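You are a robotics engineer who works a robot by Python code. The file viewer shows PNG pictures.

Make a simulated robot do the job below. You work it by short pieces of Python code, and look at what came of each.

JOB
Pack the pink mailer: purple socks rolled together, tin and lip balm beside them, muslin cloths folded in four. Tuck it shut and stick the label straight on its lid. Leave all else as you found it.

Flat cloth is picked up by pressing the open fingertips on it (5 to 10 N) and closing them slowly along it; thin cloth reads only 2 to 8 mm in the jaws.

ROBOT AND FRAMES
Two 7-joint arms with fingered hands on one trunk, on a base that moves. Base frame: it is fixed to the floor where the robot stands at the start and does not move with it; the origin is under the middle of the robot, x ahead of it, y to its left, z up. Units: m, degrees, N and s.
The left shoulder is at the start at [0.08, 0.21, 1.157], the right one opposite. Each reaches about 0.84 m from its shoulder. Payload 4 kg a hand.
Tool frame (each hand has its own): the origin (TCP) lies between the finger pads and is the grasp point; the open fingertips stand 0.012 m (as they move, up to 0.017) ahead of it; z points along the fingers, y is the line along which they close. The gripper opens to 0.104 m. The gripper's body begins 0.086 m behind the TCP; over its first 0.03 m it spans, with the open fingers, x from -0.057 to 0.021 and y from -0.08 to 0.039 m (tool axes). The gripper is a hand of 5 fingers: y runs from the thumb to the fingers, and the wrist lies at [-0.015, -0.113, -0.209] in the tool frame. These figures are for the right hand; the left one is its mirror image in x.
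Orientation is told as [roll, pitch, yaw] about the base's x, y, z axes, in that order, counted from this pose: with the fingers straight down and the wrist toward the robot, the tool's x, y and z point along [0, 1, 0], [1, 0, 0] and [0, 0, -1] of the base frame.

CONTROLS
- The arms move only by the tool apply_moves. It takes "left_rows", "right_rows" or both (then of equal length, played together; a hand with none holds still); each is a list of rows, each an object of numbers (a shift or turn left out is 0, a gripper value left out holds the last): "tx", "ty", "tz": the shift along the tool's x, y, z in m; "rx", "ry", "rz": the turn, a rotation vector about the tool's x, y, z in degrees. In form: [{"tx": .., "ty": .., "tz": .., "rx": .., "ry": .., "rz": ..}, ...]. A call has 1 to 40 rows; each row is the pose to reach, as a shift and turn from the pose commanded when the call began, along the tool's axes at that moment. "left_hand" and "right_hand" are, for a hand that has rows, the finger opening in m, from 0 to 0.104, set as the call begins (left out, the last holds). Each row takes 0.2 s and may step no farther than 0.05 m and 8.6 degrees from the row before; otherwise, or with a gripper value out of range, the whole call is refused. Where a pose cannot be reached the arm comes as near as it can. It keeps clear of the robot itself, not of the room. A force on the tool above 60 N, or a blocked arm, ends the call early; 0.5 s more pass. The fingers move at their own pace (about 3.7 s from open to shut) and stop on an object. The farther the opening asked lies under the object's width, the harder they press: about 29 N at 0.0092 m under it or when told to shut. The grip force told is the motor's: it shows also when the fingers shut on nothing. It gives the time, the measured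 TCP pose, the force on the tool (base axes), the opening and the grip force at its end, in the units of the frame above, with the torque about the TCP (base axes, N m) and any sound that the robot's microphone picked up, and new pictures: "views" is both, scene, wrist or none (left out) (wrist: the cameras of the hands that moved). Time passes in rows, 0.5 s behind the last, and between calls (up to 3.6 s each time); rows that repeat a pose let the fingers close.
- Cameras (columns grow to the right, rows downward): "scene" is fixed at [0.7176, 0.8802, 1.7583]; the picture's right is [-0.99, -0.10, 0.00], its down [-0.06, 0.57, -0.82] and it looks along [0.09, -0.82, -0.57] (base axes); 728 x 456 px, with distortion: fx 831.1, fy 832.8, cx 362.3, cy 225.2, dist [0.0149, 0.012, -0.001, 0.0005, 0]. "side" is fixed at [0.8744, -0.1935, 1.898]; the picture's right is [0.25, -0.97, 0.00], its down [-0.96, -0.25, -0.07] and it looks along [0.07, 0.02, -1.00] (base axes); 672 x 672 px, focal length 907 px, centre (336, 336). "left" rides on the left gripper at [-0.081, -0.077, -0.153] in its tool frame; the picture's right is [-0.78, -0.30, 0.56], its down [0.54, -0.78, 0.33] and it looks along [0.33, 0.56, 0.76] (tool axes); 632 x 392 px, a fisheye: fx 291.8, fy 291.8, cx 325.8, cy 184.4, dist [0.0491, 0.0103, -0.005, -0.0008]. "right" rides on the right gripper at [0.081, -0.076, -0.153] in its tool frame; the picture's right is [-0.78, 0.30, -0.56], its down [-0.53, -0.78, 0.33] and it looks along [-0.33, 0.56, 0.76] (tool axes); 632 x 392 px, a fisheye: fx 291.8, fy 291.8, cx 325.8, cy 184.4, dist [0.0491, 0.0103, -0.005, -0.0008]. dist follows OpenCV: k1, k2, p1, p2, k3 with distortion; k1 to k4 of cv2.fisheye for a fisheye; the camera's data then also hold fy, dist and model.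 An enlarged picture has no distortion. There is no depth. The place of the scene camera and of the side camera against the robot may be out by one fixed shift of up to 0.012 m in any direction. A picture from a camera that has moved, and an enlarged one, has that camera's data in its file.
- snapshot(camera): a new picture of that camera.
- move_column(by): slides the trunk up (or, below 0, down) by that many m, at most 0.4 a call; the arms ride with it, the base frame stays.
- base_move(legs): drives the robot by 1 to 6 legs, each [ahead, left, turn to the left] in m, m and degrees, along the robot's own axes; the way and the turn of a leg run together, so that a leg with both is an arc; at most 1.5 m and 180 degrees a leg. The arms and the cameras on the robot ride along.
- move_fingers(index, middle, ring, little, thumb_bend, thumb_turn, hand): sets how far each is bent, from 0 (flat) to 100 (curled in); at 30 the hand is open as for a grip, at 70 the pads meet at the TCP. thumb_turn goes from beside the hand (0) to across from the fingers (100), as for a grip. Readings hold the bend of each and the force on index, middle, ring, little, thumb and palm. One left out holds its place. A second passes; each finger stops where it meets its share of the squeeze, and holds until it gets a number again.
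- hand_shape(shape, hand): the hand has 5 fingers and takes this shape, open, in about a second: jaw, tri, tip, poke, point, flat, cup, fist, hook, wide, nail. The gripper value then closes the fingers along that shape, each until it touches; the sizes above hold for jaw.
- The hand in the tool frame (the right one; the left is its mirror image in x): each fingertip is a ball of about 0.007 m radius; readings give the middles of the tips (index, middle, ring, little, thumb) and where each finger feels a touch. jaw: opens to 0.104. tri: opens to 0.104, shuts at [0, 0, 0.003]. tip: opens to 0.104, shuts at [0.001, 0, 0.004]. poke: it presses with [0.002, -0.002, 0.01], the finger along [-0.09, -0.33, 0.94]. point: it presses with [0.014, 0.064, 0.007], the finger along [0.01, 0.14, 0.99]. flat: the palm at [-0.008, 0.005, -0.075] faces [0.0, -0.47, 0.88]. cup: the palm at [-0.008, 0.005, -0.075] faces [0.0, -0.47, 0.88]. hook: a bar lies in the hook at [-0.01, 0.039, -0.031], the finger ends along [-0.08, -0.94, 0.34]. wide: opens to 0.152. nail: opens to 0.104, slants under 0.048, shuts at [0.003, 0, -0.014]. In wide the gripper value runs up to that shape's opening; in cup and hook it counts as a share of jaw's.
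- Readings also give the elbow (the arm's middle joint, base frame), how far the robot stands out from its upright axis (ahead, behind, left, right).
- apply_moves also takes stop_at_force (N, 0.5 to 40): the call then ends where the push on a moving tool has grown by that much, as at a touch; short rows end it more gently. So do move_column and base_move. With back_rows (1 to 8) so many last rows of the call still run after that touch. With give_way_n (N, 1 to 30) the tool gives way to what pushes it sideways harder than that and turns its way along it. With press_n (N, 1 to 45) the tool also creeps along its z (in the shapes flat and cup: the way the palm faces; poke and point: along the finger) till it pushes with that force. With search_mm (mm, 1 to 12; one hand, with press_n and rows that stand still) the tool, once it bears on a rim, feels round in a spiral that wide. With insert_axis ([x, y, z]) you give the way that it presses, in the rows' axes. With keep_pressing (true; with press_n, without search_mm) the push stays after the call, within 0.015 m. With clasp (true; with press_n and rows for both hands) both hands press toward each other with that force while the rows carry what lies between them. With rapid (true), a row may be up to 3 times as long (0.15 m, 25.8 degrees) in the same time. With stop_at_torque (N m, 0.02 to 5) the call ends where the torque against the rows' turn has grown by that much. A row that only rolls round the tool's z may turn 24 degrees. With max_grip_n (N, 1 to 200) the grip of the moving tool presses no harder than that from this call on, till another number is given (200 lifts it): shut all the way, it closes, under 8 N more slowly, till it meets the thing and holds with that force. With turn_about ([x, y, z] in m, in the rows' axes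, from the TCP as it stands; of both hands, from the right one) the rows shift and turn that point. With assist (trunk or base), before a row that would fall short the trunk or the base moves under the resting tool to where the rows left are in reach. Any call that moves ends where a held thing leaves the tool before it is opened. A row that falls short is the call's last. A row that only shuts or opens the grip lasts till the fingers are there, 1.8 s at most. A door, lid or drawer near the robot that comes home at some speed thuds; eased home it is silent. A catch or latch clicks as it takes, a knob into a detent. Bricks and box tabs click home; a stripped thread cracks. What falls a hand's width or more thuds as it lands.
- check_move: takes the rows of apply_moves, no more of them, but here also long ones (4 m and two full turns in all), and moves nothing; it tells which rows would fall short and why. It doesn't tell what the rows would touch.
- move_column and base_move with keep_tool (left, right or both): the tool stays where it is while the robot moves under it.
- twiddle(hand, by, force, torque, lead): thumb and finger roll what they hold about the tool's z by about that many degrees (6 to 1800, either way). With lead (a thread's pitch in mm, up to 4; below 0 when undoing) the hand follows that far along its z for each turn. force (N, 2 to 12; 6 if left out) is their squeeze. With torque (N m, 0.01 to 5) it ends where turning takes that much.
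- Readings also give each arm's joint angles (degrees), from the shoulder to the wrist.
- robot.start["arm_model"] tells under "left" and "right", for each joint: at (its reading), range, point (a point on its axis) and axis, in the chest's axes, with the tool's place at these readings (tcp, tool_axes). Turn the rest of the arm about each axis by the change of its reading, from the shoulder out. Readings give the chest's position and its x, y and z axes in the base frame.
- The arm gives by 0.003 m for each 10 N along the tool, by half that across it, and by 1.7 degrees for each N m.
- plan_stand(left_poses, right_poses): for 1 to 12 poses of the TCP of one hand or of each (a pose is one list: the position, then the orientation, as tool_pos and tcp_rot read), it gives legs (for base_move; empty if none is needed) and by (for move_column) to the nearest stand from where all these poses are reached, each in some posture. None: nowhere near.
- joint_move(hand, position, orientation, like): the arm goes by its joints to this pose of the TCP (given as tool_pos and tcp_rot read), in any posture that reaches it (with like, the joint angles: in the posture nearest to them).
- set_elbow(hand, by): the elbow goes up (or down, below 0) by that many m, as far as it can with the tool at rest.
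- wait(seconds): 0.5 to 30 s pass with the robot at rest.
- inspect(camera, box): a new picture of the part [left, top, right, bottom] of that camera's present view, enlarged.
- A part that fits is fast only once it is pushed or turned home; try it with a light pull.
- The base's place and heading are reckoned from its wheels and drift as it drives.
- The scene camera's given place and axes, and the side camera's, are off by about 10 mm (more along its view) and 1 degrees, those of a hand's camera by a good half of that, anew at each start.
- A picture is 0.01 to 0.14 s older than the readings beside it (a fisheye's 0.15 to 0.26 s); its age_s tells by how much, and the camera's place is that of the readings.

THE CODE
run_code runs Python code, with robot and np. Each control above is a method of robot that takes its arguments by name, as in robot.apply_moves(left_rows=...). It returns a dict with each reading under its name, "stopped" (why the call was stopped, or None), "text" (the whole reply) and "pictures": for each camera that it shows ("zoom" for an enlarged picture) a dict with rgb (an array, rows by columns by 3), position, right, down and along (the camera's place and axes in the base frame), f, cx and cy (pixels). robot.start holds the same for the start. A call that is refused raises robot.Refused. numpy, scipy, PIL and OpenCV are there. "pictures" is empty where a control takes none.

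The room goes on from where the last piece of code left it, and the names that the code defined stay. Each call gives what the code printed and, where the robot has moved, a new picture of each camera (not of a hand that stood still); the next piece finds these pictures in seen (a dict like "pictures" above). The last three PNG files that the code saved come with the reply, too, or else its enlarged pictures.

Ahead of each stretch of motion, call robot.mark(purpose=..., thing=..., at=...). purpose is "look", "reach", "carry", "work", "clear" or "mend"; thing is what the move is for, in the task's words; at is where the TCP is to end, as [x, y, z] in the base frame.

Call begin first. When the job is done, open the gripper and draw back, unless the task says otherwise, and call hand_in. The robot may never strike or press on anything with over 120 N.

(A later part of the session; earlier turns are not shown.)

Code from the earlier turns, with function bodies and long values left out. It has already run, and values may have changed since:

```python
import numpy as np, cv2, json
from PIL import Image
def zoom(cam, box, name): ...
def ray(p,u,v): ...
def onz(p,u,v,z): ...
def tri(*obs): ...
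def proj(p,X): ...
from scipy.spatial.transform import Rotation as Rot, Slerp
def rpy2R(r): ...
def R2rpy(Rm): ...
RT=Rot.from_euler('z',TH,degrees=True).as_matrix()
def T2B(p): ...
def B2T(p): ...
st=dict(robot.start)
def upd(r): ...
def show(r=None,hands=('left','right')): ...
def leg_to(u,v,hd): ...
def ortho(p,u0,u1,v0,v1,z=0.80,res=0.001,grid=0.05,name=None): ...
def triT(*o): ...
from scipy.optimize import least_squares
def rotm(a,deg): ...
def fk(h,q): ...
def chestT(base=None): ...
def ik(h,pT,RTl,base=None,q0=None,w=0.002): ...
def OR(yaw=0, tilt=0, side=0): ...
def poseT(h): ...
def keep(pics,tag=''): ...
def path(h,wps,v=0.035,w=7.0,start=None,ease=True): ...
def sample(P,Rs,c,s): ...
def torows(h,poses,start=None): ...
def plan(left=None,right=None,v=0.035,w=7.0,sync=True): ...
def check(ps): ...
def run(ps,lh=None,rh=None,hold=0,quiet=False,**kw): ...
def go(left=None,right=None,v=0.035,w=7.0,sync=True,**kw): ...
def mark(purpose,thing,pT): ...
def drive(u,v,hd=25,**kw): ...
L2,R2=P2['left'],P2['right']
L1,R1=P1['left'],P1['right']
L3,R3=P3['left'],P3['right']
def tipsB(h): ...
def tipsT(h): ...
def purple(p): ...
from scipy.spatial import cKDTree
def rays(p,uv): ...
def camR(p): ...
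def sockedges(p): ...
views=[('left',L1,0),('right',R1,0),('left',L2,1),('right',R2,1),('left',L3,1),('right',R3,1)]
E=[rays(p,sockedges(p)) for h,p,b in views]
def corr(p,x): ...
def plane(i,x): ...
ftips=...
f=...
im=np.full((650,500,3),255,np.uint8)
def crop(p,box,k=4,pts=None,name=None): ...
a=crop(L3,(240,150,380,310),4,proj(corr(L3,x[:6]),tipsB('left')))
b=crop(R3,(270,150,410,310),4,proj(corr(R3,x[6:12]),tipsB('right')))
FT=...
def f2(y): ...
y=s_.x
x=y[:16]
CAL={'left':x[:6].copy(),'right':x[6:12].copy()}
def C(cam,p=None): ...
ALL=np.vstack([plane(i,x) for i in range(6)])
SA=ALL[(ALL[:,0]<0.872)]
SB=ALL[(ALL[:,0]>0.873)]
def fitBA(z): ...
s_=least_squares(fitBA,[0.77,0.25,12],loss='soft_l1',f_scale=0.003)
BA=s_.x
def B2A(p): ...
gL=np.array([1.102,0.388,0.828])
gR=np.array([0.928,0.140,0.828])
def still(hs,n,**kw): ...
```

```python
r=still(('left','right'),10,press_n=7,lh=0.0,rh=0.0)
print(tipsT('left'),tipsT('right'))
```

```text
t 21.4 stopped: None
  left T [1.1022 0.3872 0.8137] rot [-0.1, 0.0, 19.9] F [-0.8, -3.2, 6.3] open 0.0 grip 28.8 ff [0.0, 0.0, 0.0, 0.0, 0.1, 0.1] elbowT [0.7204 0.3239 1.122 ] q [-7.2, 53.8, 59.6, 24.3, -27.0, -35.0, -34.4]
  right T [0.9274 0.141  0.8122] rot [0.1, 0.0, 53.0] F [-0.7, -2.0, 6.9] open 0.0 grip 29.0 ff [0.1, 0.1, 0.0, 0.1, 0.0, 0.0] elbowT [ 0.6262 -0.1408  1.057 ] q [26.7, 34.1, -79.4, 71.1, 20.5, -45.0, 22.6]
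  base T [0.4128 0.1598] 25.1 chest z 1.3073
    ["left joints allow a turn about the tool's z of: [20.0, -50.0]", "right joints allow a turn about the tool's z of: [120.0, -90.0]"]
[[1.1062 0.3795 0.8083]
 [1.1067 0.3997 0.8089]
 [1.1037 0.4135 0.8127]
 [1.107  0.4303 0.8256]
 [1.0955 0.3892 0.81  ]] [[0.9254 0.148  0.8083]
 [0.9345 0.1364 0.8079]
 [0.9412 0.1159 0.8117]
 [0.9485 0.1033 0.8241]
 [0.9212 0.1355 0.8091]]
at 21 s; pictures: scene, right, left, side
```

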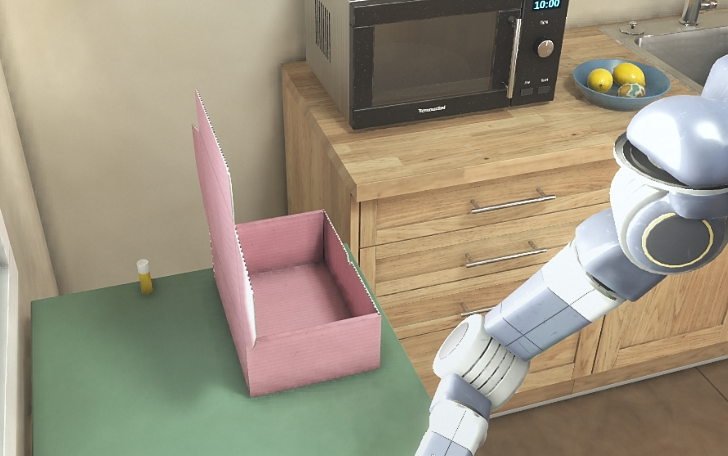

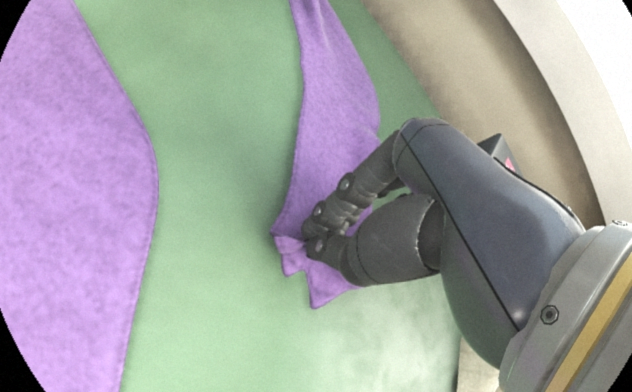

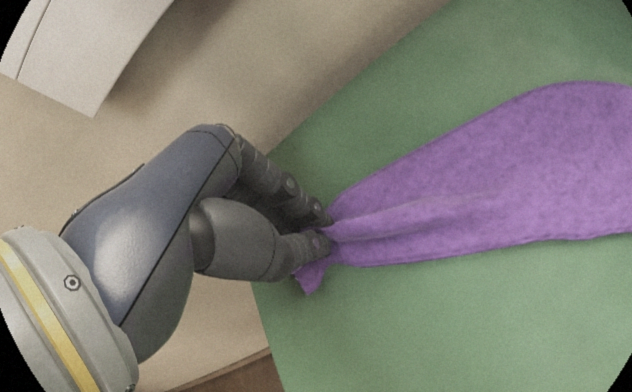

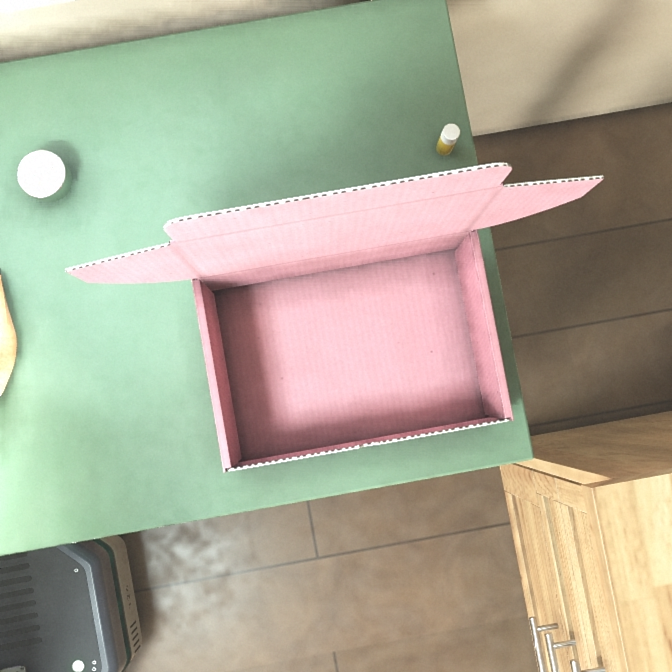

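```python
tL=np.r_[B2A((1.102,0.388)),0.82]; tR=np.r_[B2A((0.928,0.141)),0.82]
mark('carry','purple socks',tL)
up=np.array([0,0,1.])
pl,pr=poseT('left')[0],poseT('right')[0]
r=go(left=[(pl+up*0.03+[-0.005,0,0],OR(-5)),(0.75*pl+0.25*tL+up*0.09,OR(-2)),(0.15*pl+0.85*tL+up*0.10,OR(5))],
     right=[(pr+up*0.03+[-0.005,0,0],OR(28)),(0.75*pr+0.25*tR+up*0.09,OR(31)),(0.15*pr+0.85*tR+up*0.10,OR(38))],v=0.02)
```

```text
t 24.9 stopped: None
  left T [0.8545 0.4048 0.916 ] rot [0.2, 0.2, 30.0] F [-0.2, -1.1, 0.7] open 0.0 grip 29.3 ff [0.1, 0.1, 0.1, 0.0, 0.0, 0.1] elbowT [0.4899 0.2791 1.021 ] q [-76.3, 16.8, 97.1, 109.7, -4.4, -72.2, -21.4]
  right T [0.7285 0.1307 0.9151] rot [0.0, 0.2, 63.1] F [1.0, 1.0, 0.8] open 0.0 grip 28.8 ff [0.0, 0.1, 0.1, 0.0, 0.1, 0.0] elbowT [ 0.5244 -0.217   1.061 ] q [72.3, 32.5, -126.8, 120.7, 9.3, -65.7, 27.8]
  base T [0.4128 0.1598] 25.1 chest z 1.3076
   off target left 0.0032 0.3
   off target right 0.004 0.2
    ["left joints allow a turn about the tool's z of: [80.0, -200.0]", "right joints allow a turn about the tool's z of: [210.0, -230.0]"]
at 25 s; pictures: scene, right, left, side
```

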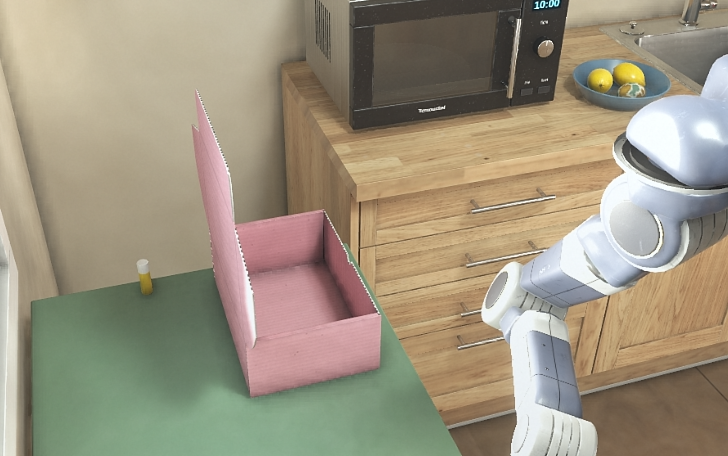

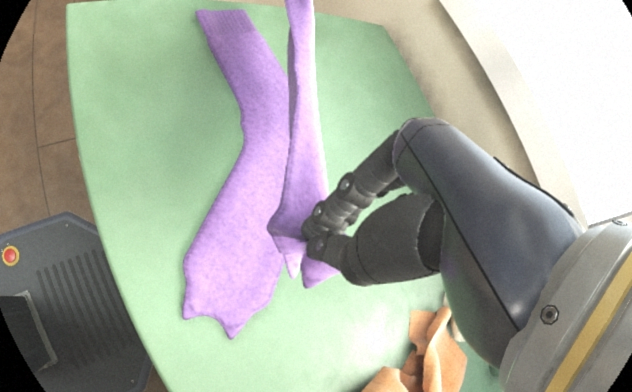

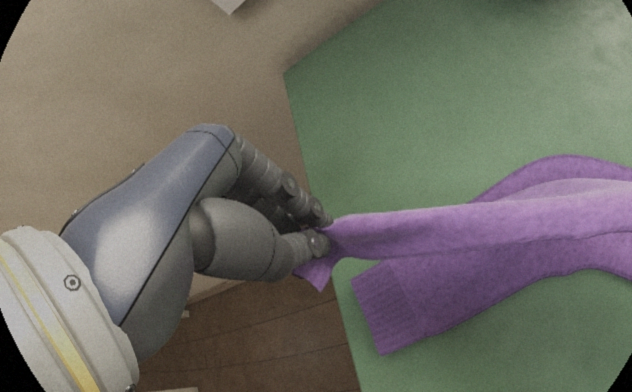

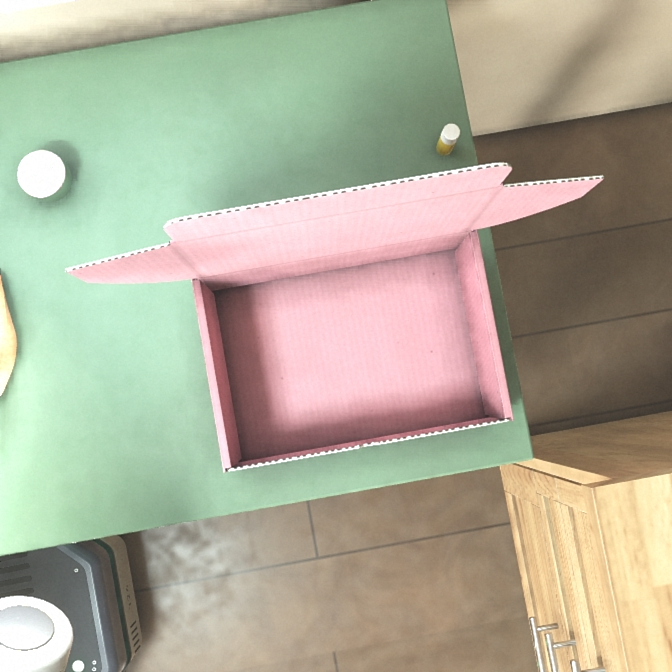

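```python
P4=dict(seen)
za=zoom('left',[400,100,632,332],'z1.png'); zb=zoom('right',[190,0,400,290],'z2.png')
Lc,Rc=C('left'),C('right')
for uv in [(520,186),(560,179),(600,180),(628,184)]:
    o,d=ray(Lc,*uv)
    print(uv,[(B2T(onz(Lc,*uv,z)).round(3).tolist(),proj(Rc,onz(Lc,*uv,z))[0].round().tolist()) for z in(0.81,0.83,0.85,0.87)])
```

```text
(520, 186) [([0.853, 0.264, 0.81], [300.0, 114.0]), ([0.847, 0.268, 0.83], [304.0, 104.0]), ([0.842, 0.272, 0.85], [308.0, 92.0]), ([0.836, 0.276, 0.87], [313.0, 79.0])]
(560, 179) [([0.841, 0.231, 0.81], [304.0, 139.0]), ([0.836, 0.238, 0.83], [308.0, 127.0]), ([0.832, 0.244, 0.85], [312.0, 114.0]), ([0.827, 0.25, 0.87], [316.0, 100.0])]
(600, 180) [([0.823, 0.201, 0.81], [303.0, 165.0]), ([0.819, 0.21, 0.83], [306.0, 152.0]), ([0.816, 0.219, 0.85], [311.0, 137.0]), ([0.813, 0.227, 0.87], [316.0, 121.0])]
(628, 184) [([0.807, 0.181, 0.81], [299.0, 185.0]), ([0.805, 0.192, 0.83], [304.0, 170.0]), ([0.803, 0.202, 0.85], [308.0, 154.0]), ([0.802, 0.212, 0.87], [313.0, 136.0])]
at 25 s; pictures: z1.png, z2.png
```

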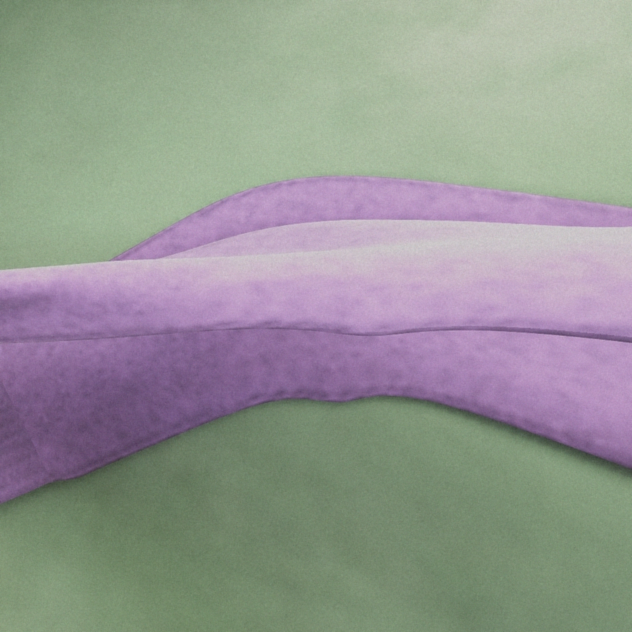

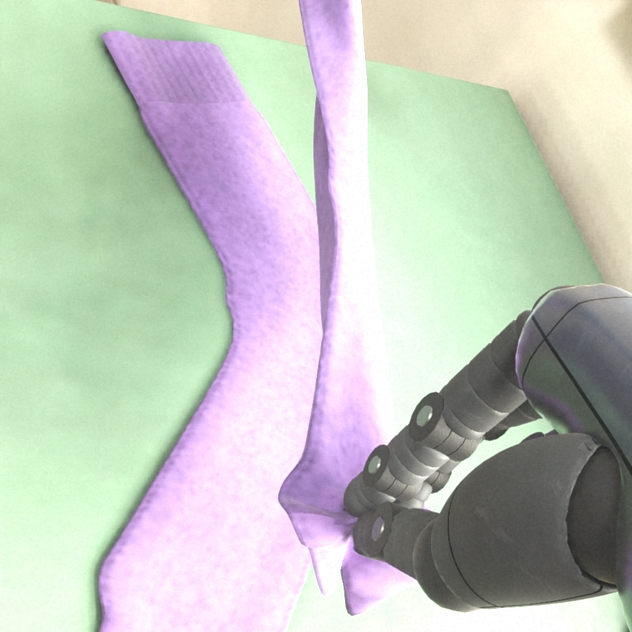

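```python
nrm=np.array([0.92,-0.39,0]); tR2=tR+0.018*np.array([np.cos(np.radians(40)),np.sin(np.radians(40)),0])
def off(t,n,z): q=t+nrm*n; q[2]=z; return q
r=go(left=[(off(tL,0.062,0.875),OR(7)),(off(tL,0.045,0.855),OR(7)),(off(tL,0.02,0.836),OR(7)),(off(tL,0,0.824),OR(7))],
     right=[(off(tR2,0.062,0.875),OR(40)),(off(tR2,0.045,0.855),OR(40)),(off(tR2,0.02,0.836),OR(40)),(off(tR2,0,0.824),OR(40))],v=0.014)
```

```text
t 27.7 stopped: None
  left T [0.8113 0.4082 0.8238] rot [-0.1, -0.1, 32.2] F [0.1, -0.6, 0.7] open 0.0 grip 28.6 ff [0.0, 0.0, 0.0, 0.0, 0.0, 0.1] elbowT [0.4739 0.2071 1.055 ] q [-89.5, 30.5, 129.5, 102.1, 1.7, -52.8, -43.6]
  right T [0.7067 0.1424 0.8242] rot [0.1, 0.0, 64.8] F [0.1, -1.0, 0.0] open 0.0 grip 28.9 ff [0.1, 0.0, 0.0, 0.0, 0.0, 0.0] elbowT [ 0.511  -0.2173  1.059 ] q [78.1, 31.3, -142.4, 106.8, -1.7, -49.2, 34.9]
  base T [0.4128 0.1598] 25.1 chest z 1.3073
    ["left joints allow a turn about the tool's z of: [90.0, -50.0]", "right joints allow a turn about the tool's z of: [140.0, -50.0]"]
at 28 s; pictures: scene, right, left, side
```

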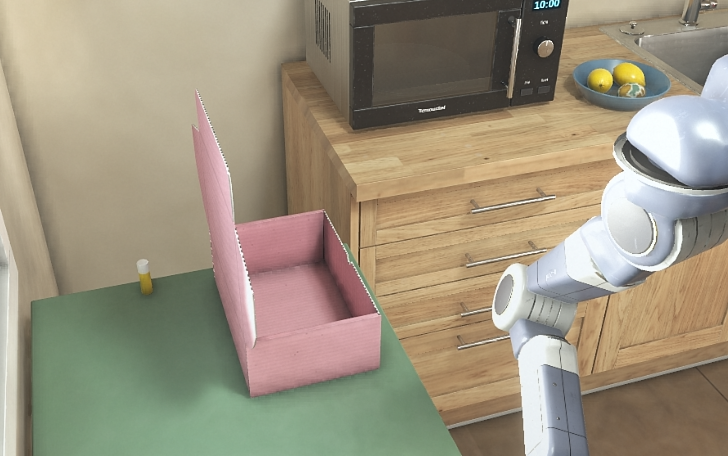

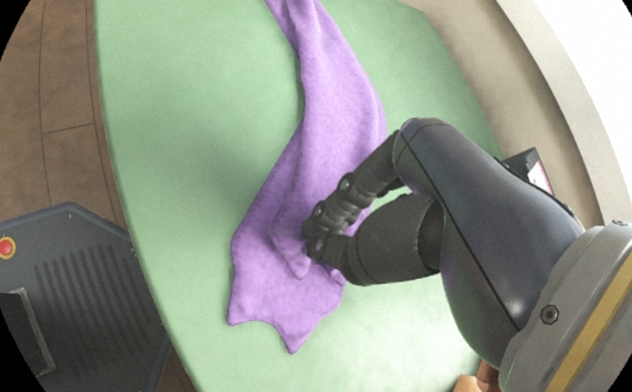

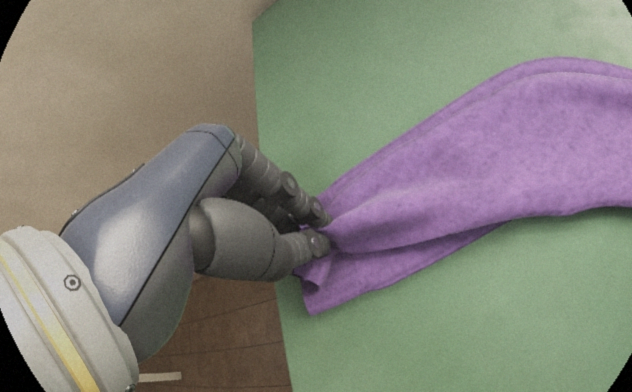

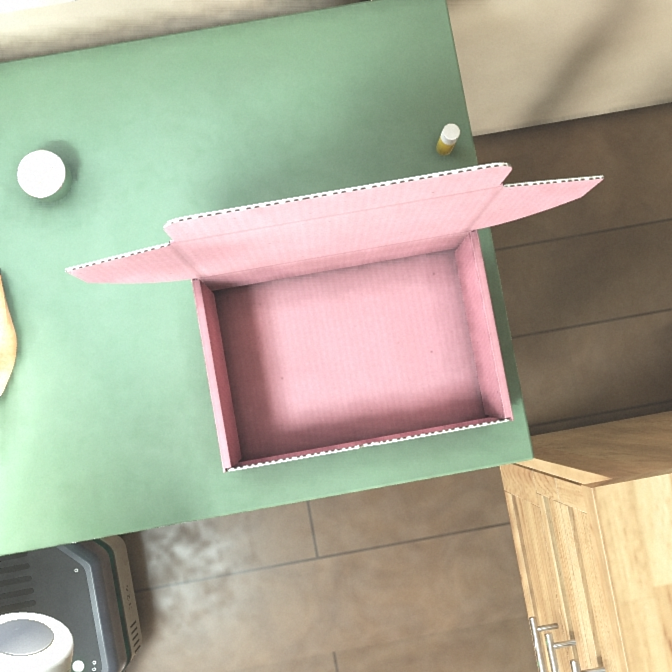

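```python
mark('clear','purple socks',tR)
pl=np.r_[tL[:2],0.817]; 
posesL=[(pl,OR(7))]*9
posesR=[(np.r_[(tR2+(tR-tR2)*np.clip((i-0.5)/7,0,1))[:2],0.817],OR(40)) for i in range(9)]
r=run({'left':posesL,'right':posesR},lh=0.044,rh=0.044)
```

```text
t 30.3 stopped: None
  left T [0.8126 0.4084 0.8169] rot [0.0, 0.0, 32.2] F [-0.5, -0.5, 0.9] open 0.0442 grip 0.0 ff [0.1, 0.0, 0.0, 0.1, 0.1, 0.0] elbowT [0.4739 0.2093 1.054 ] q [-89.3, 30.0, 129.4, 100.6, 2.0, -51.8, -43.8]
  right T [0.6938 0.1306 0.8171] rot [0.2, 0.0, 65.3] F [0.7, 0.6, -0.6] open 0.0456 grip 0.0 ff [0.0, 0.1, 0.1, 0.0, 0.1, 0.1] elbowT [ 0.5087 -0.2317  1.069 ] q [80.2, 34.4, -146.8, 107.4, -3.8, -46.5, 38.0]
  base T [0.4129 0.1599] 25.1 chest z 1.3072
    ["left joints allow a turn about the tool's z of: [90.0, -50.0]", "right joints allow a turn about the tool's z of: [150.0, -50.0]"]
at 30 s; pictures: scene, right, left, side
```

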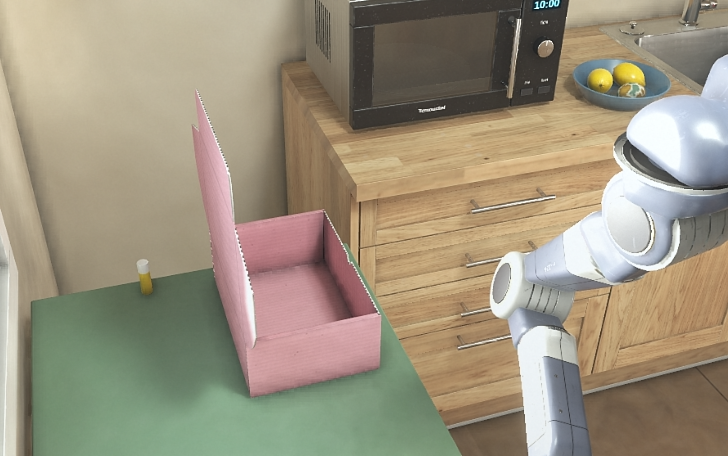

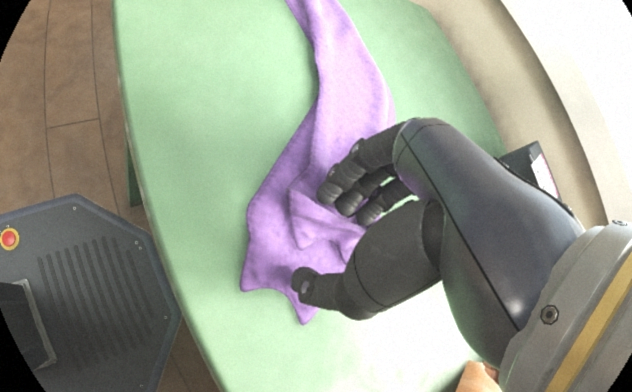

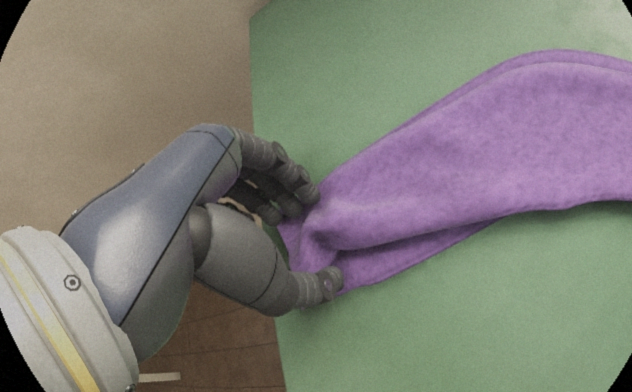

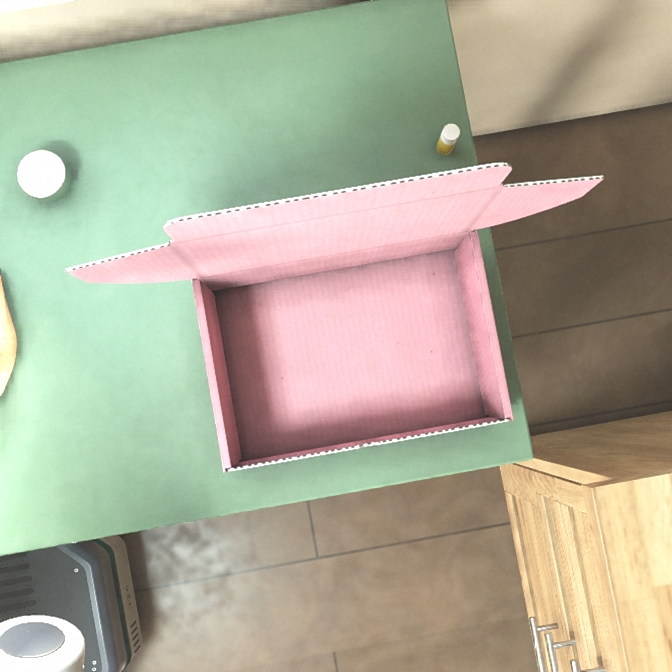

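```python
mark('clear','purple socks',(0.76,0.40,0.94))
r=go(left=[((0.81,0.41,0.86),OR(3)),((0.76,0.40,0.94),OR(-25))],v=0.03)
ortho(C('left',r['pictures']['left']),0.6,0.95,0.0,0.5,z=0.81,res=0.0006,name='o1.png')
za=zoom('right',[220,130,400,340],'z1.png')
```

```text
t 32.4 stopped: None
  left T [0.7599 0.3995 0.9403] rot [0.0, 0.2, -0.2] F [-1.0, -0.4, 0.1] open 0.0442 grip 0.1 ff [0.0, 0.0, 0.1, 0.1, 0.0, 0.0] elbowT [0.4821 0.253  1.031 ] q [-84.8, 20.8, 124.5, 122.8, 17.1, -96.0, -64.8]
  base T [0.4128 0.1598] 25.1 chest z 1.3077
    ["left joints allow a turn about the tool's z of: [80.0, -80.0]"]
Traceback (most recent call last):
  File "code22", line 4, in <module>
    ortho(C('left',r['pictures']['left']),0.6,0.95,0.0,0.5,z=0.81,res=0.0006,name='o1.png')
                   ~~~~~~~~~~~~~^^^^^^^^
KeyError: 'left'
at 32 s; pictures: scene, left, side
```

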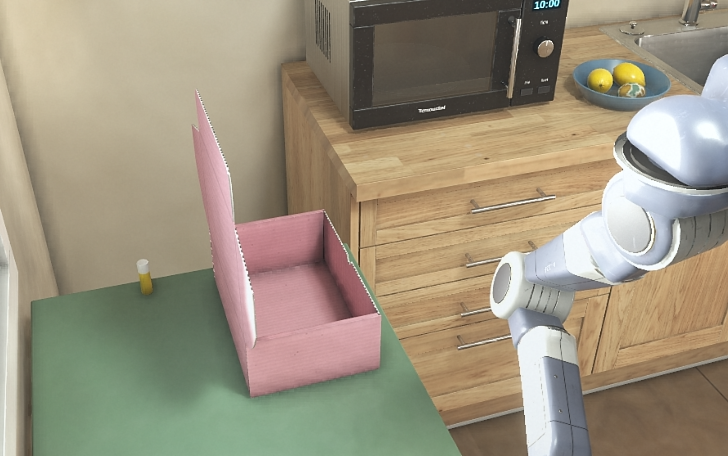

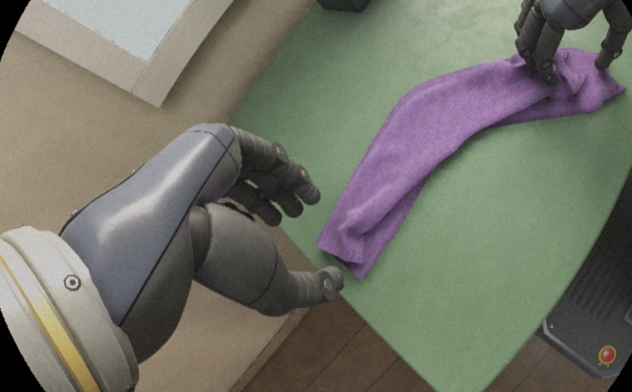

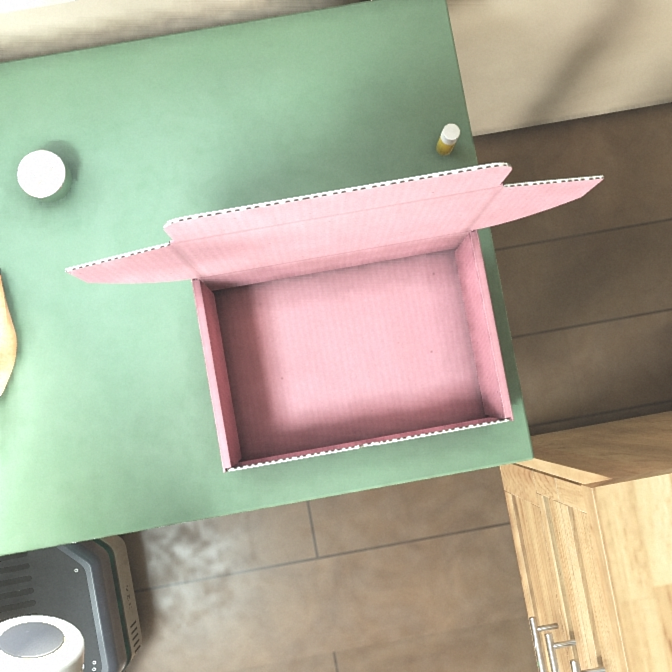

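```python
def snap(cam):
    p=robot.snapshot(camera=cam)['pictures'][cam]; keep({cam:p}); return C(cam,p)
def zoomT(cam,pT,half=60,name='z1.png'):
    p=snap(cam); u,v=proj(p,T2B(pT))[0]; H,W=p['rgb'].shape[:2]
    u=np.clip(u,half,W-half); v=np.clip(v,half,H-half)
    return C(cam,zoom(cam,[int(u-half),int(v-half),int(u+half),int(v+half)],name))
ortho(snap('left'),0.6,0.95,0.0,0.5,z=0.81,res=0.0006,name='o1.png')
za=zoomT('left',(0.71,0.14,0.81),70,'z1.png'); zb=zoomT('right',(0.70,0.135,0.81),100,'z2.png')
```

```text
at 32 s; pictures: o1.png, z1.png, z2.png
```

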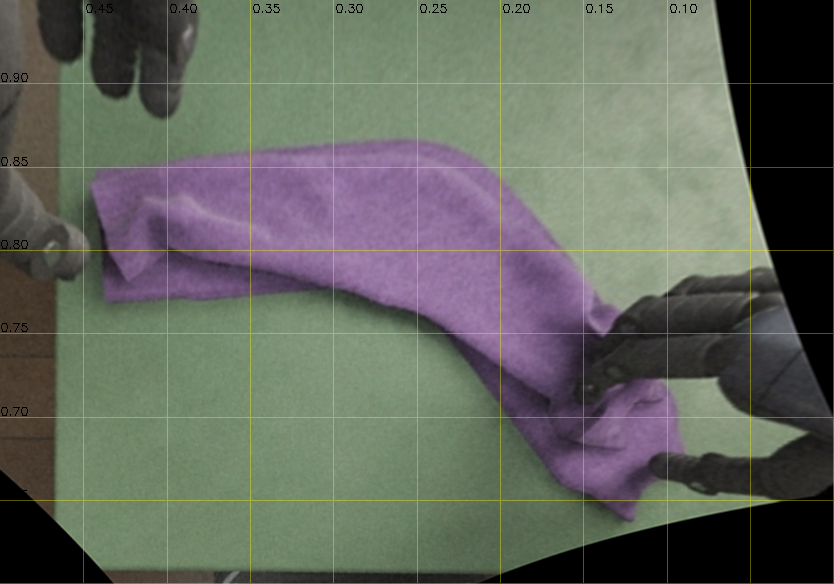

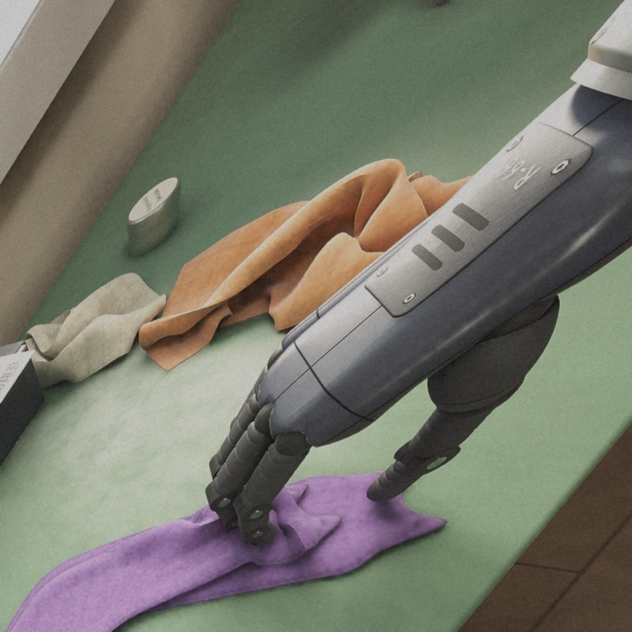

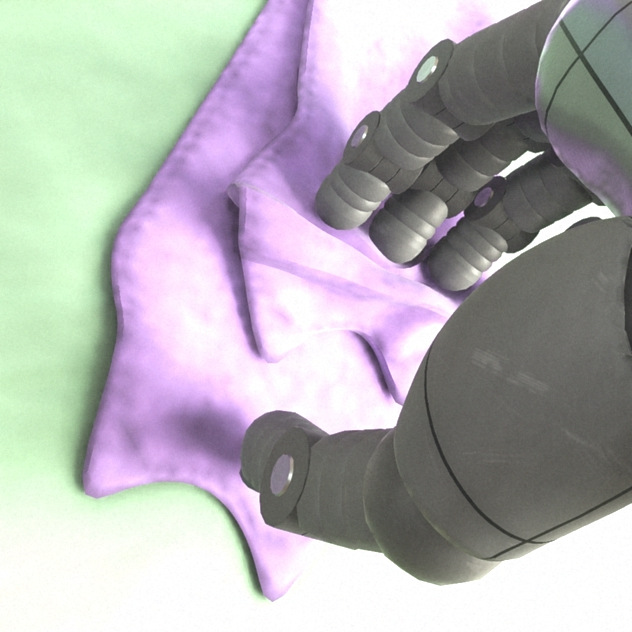

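```python
def dirv(a): return np.array([np.cos(np.radians(a)),np.sin(np.radians(a)),0])
def atz(p,z): return np.array([p[0],p[1],z])
mark('work','purple socks',(0.76,0.19,0.835))
r=still(('right',),5,press_n=7)
p0,Rm=poseT('right'); d=dirv(40)
r=run({'right':[(p0+d*0.020*min(1,(i+1)/8),Rm) for i in range(9)]},rh=0.0,press_n=7)
p1=poseT('right')[0]
ps=plan(right=[(atz(p1+d*0.008,0.838),OR(40,-8)),(atz(p1+d*0.033,0.853),OR(40,-25)),(atz(p1+d*0.056,0.846),OR(40,-42)),(atz(p1+d*0.068,0.832),OR(40,-50))],v=0.012,w=6)
print(check(ps))
za=zoomT('left',(0.72,0.16,0.81),60,'z1.png')
```

```text
t 33.5 stopped: None
  right T [0.6944 0.1311 0.8137] rot [0.2, -0.5, 65.3] F [1.5, 0.4, 6.8] open 0.0454 grip 0.0 ff [0.1, 0.1, 0.0, 0.0, 0.1, 0.0] elbowT [ 0.5074 -0.2322  1.069 ] q [80.5, 34.3, -147.3, 106.5, -4.7, -45.2, 38.7]
  base T [0.4128 0.1598] 25.1 chest z 1.3077
   off target right 0.0034 0.5
    ["right joints allow a turn about the tool's z of: [220.0, -50.0]"]
t 35.8 stopped: None
  right T [0.7093 0.1451 0.8145] rot [0.1, -0.4, 65.3] F [0.1, 0.7, 6.9] open 0.0 grip 20.8 ff [0.0, 0.0, 0.0, 0.1, 0.2, 0.0] elbowT [ 0.5132 -0.215   1.058 ] q [77.1, 30.9, -142.0, 104.3, -2.1, -46.9, 35.2]
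  base T [0.4128 0.1598] 25.1 chest z 1.3077
    ["right joints allow a turn about the tool's z of: [210.0, -50.0]"]
every row is in reach
right fingertips at the last pose, as now bent (base frame): [[0.605, 0.493, 0.822], [0.62, 0.487, 0.822], [0.635, 0.479, 0.828], [0.654, 0.483, 0.833], [0.606, 0.483, 0.832]]
at 36 s; pictures: scene, right, side, z1.png
```

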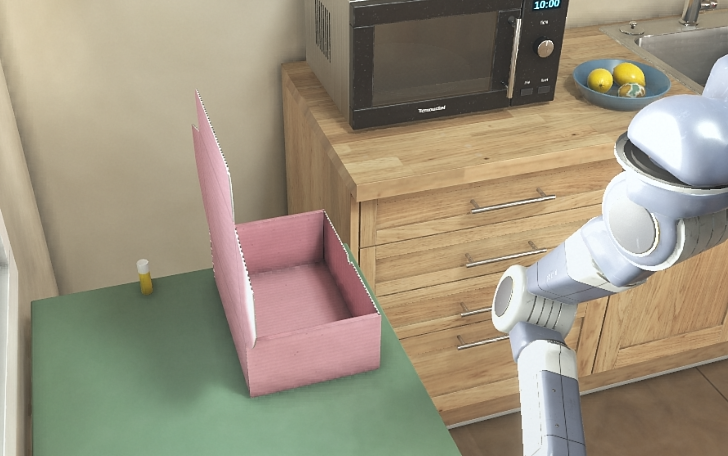

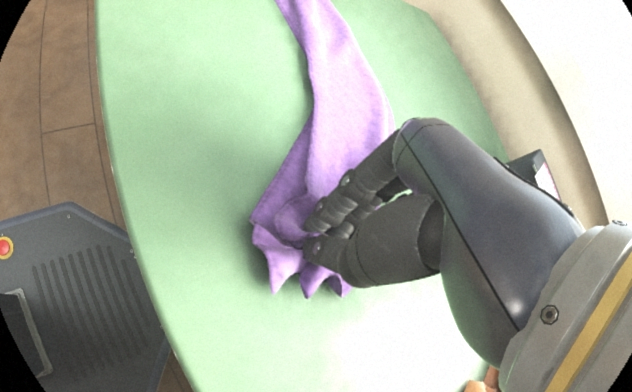

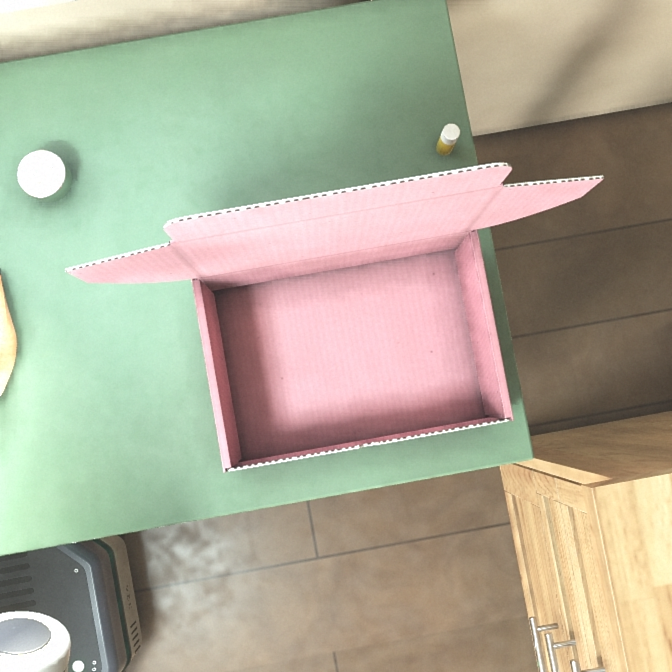

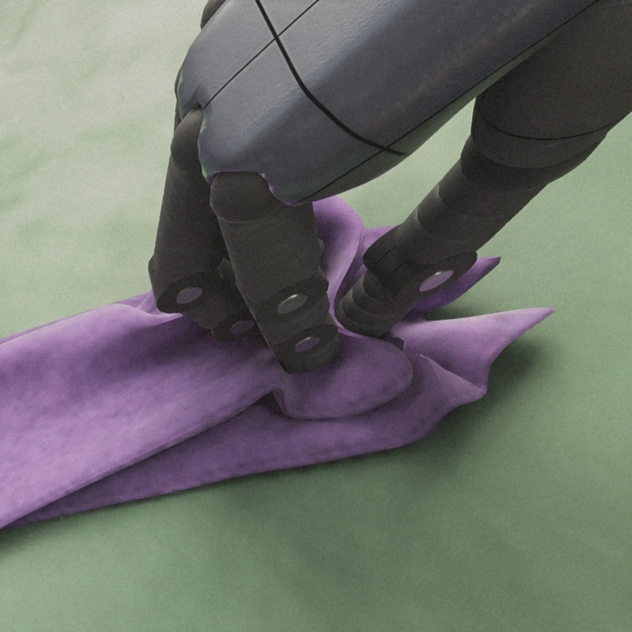

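```python
r=run(ps)
za=zoomT('left',(0.75,0.18,0.82),65,'z1.png')
```

```text
t 39.4 stopped: None
  right T [0.7606 0.1875 0.8274] rot [-0.2, 50.5, 64.9] F [-1.5, -0.3, -2.8] open 0.0 grip 28.3 ff [0.1, 0.0, 0.0, 0.0, 0.0, 0.0] elbowT [ 0.6815 -0.0221  1.079 ] q [-12.9, 42.5, -58.4, 53.5, 39.3, -94.0, 16.5]
  base T [0.4129 0.1599] 25.1 chest z 1.3072
   off target right 0.0048 0.5
    ["right joints allow a turn about the tool's z of: [50.0, -60.0]"]
at 39 s; pictures: scene, right, side, z1.png
```

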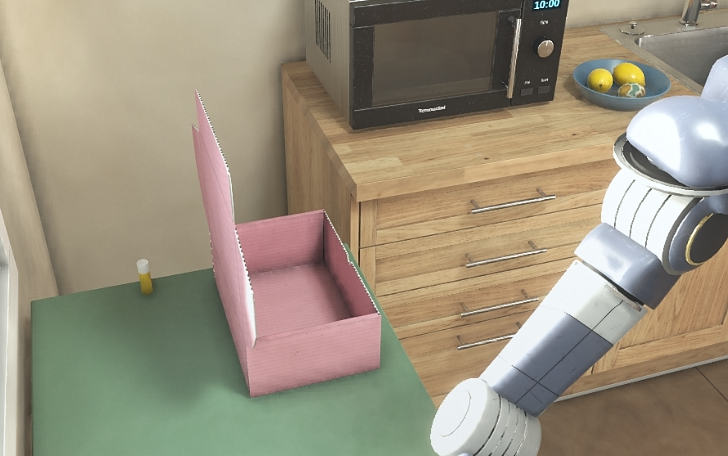

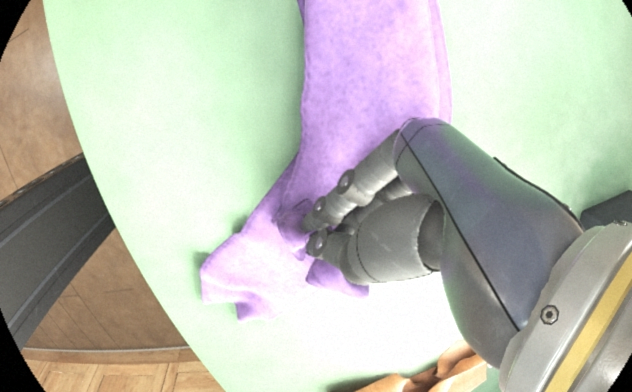

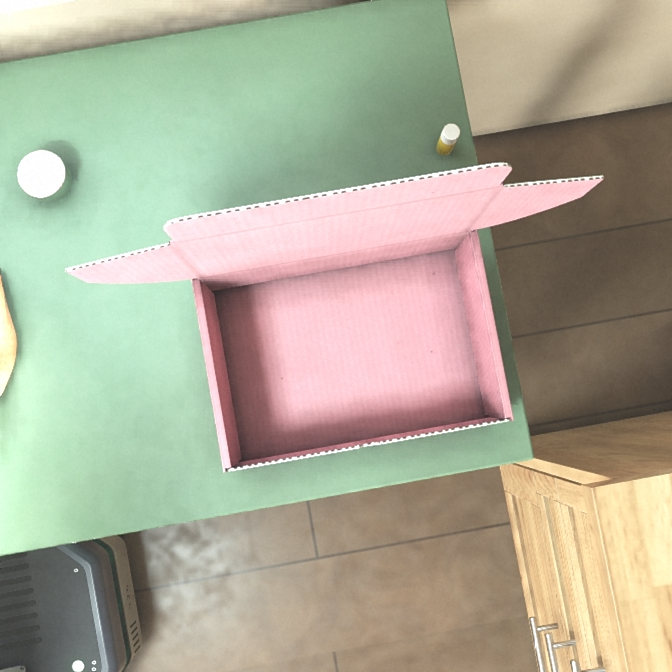

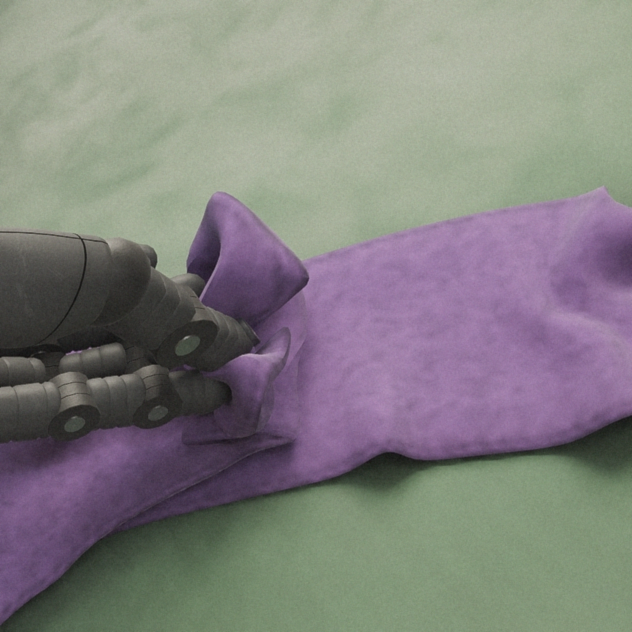

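```python
im=ortho(snap('left'),0.6,0.85,0.03,0.3,z=0.806,res=0.0004,name='o1.png')
im=ortho(snap('right'),0.6,0.85,0.03,0.3,z=0.806,res=0.0004,name='o2.png')
```

```text
at 39 s; pictures: o1.png, o2.png
```

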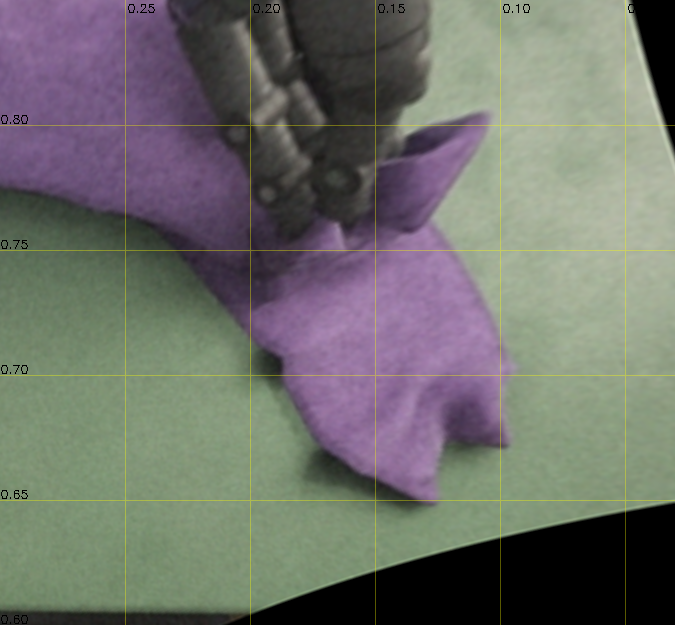

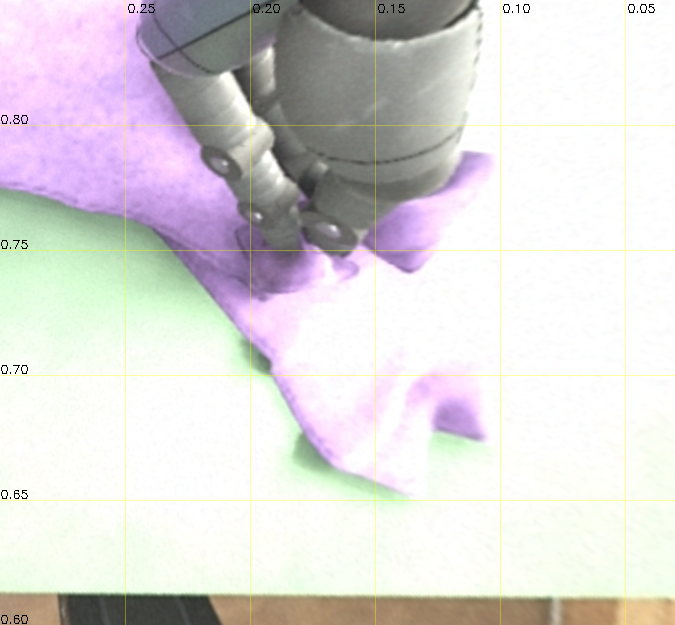

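```python
def release_back(h,op,dist=0.028):
    p,Rm=poseT(h); z=Rm[:,2]
    kw={'rh':op} if h=='right' else {'lh':op}
    return [(p+up*0.002,Rm),(p+up*0.004,Rm),(p+up*0.006-z*dist*0.3,Rm),(p+up*0.008-z*dist*0.65,Rm),(p+up*0.012-z*dist,Rm)],kw
def chain(h,pre,wps,v=0.025,w=7.0):
    P,Rs,c=path(h,wps,v,w,start=pre[-1]); n=int(np.ceil(c[-1])); wts=np.r_[np.ones(n),0.5]; fr=np.cumsum(wts)/wts.sum()
    return list(pre)+[sample(P,Rs,c,f*c[-1]) for f in fr]
mark('work','purple socks',(0.697,0.143,0.815))
pre,kw=release_back('right',0.030)
g=np.array([0.697,0.143,0.822])
poses=chain('right',pre,[((0.755,0.185,0.885),OR(40,-22)),(atz(g+d*0.008,0.86),OR(40,-4)),(g,OR(40))])
r=run({'right':poses},**kw)
za=zoomT('left',(0.74,0.17,0.82),65,'z1.png')
```

```text
t 43.1 stopped: None
  right T [0.6975 0.1428 0.8225] rot [0.0, 0.1, 64.8] F [-0.2, -1.5, -1.4] open 0.0309 grip 0.0 ff [0.1, 0.0, 0.1, 0.1, 0.0, 0.1] elbowT [0.3236 0.0124 1.063 ] q [24.4, -32.5, -35.8, 107.3, 4.4, -49.6, -39.7]
  base T [0.4129 0.1599] 25.1 chest z 1.3073
    ["right joints allow a turn about the tool's z of: [0.0, -240.0]"]
at 43 s; pictures: scene, right, side, z1.png
```

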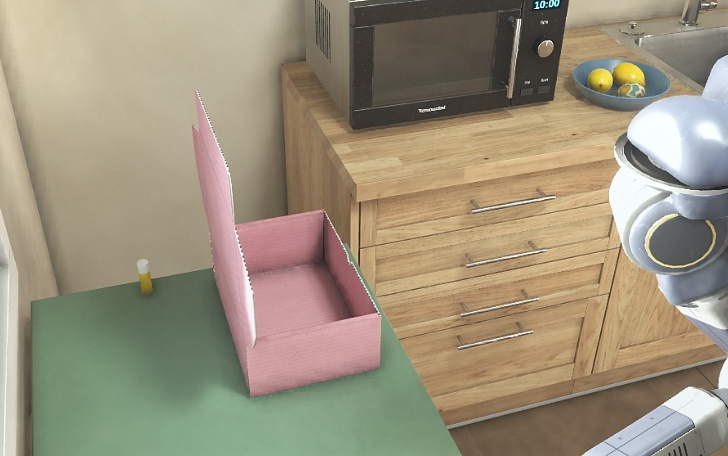

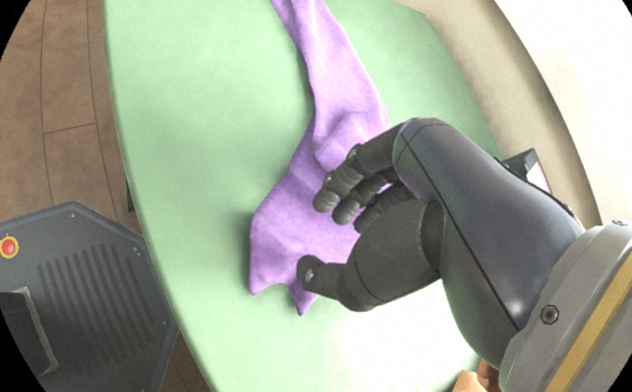

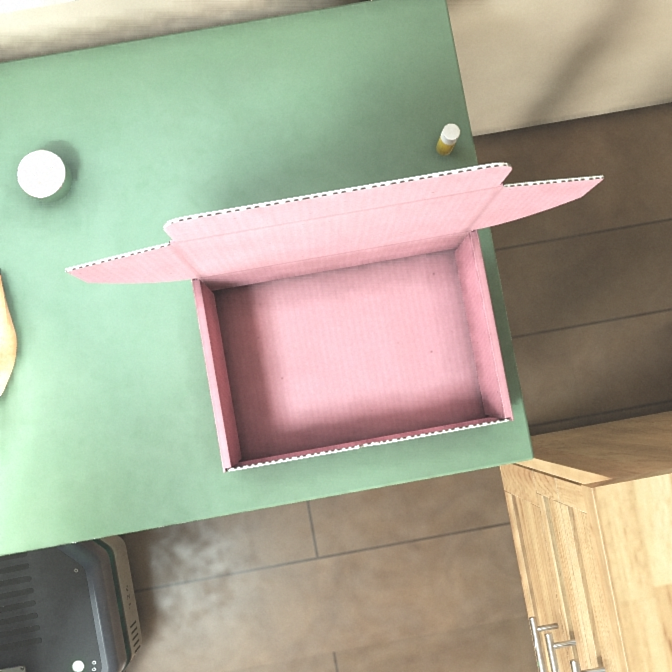

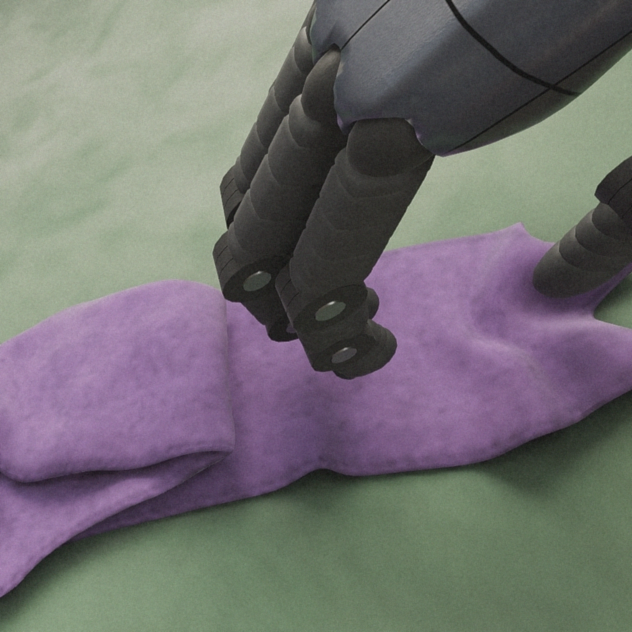

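```python
def pinch(h,op,shift=None,n=None,press=7,zc=0.8135):
    p0,Rm=poseT(h)
    r=run({h:[(atz(p0,min(p0[2],zc+0.002)),Rm)]},hold=3,press_n=press,quiet=True)
    if st[h+'_wrist_force'][2]<press-2.5: r=still((h,),4,press_n=press,quiet=True)
    p0,Rm=poseT(h); n=n or int(np.ceil(op/0.0056))+1
    sh=np.zeros(3) if shift is None else shift
    kw={'rh':0.0} if h=='right' else {'lh':0.0}
    return run({h:[(p0+sh*min(1,(i+1)/n),Rm) for i in range(n+1)]},press_n=press,**kw)
r=pinch('right',0.031,d*0.008)
p1=poseT('right')[0]
za=zoomT('left',(0.72,0.16,0.82),55,'z1.png')
r=go(right=[(atz(p1+d*0.008,0.84),OR(40,-8)),(atz(p1+d*0.035,0.86),OR(40,-20))],v=0.012,w=6)
za=zoomT('left',(0.74,0.17,0.83),65,'z2.png')
```

```text
t 46.5 stopped: None
  right T [0.7038 0.1477 0.8131] rot [-0.1, -0.2, 64.7] F [0.0, -0.8, 4.9] open 0.0 grip 28.9 ff [0.0, 0.0, 0.0, 0.1, 0.0, 0.1] elbowT [0.3312 0.0099 1.058 ] q [24.9, -30.8, -37.0, 104.5, 4.2, -48.0, -38.7]
  base T [0.4128 0.1598] 25.1 chest z 1.3073
    ["right joints allow a turn about the tool's z of: [0.0, -230.0]"]
t 48.6 stopped: None
  right T [0.7297 0.1711 0.8578] rot [0.2, 20.1, 65.3] F [-1.3, -0.8, -2.1] open 0.0 grip 28.9 ff [0.1, 0.1, 0.1, 0.0, 0.0, 0.0] elbowT [0.4488 0.0136 1.016 ] q [73.5, -14.6, -101.9, 98.6, -10.2, -84.9, -14.0]
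  base T [0.4128 0.1598] 25.1 chest z 1.307
    ["right joints allow a turn about the tool's z of: [100.0, -60.0]"]
at 49 s; pictures: scene, right, side, z1.png, z2.png
```

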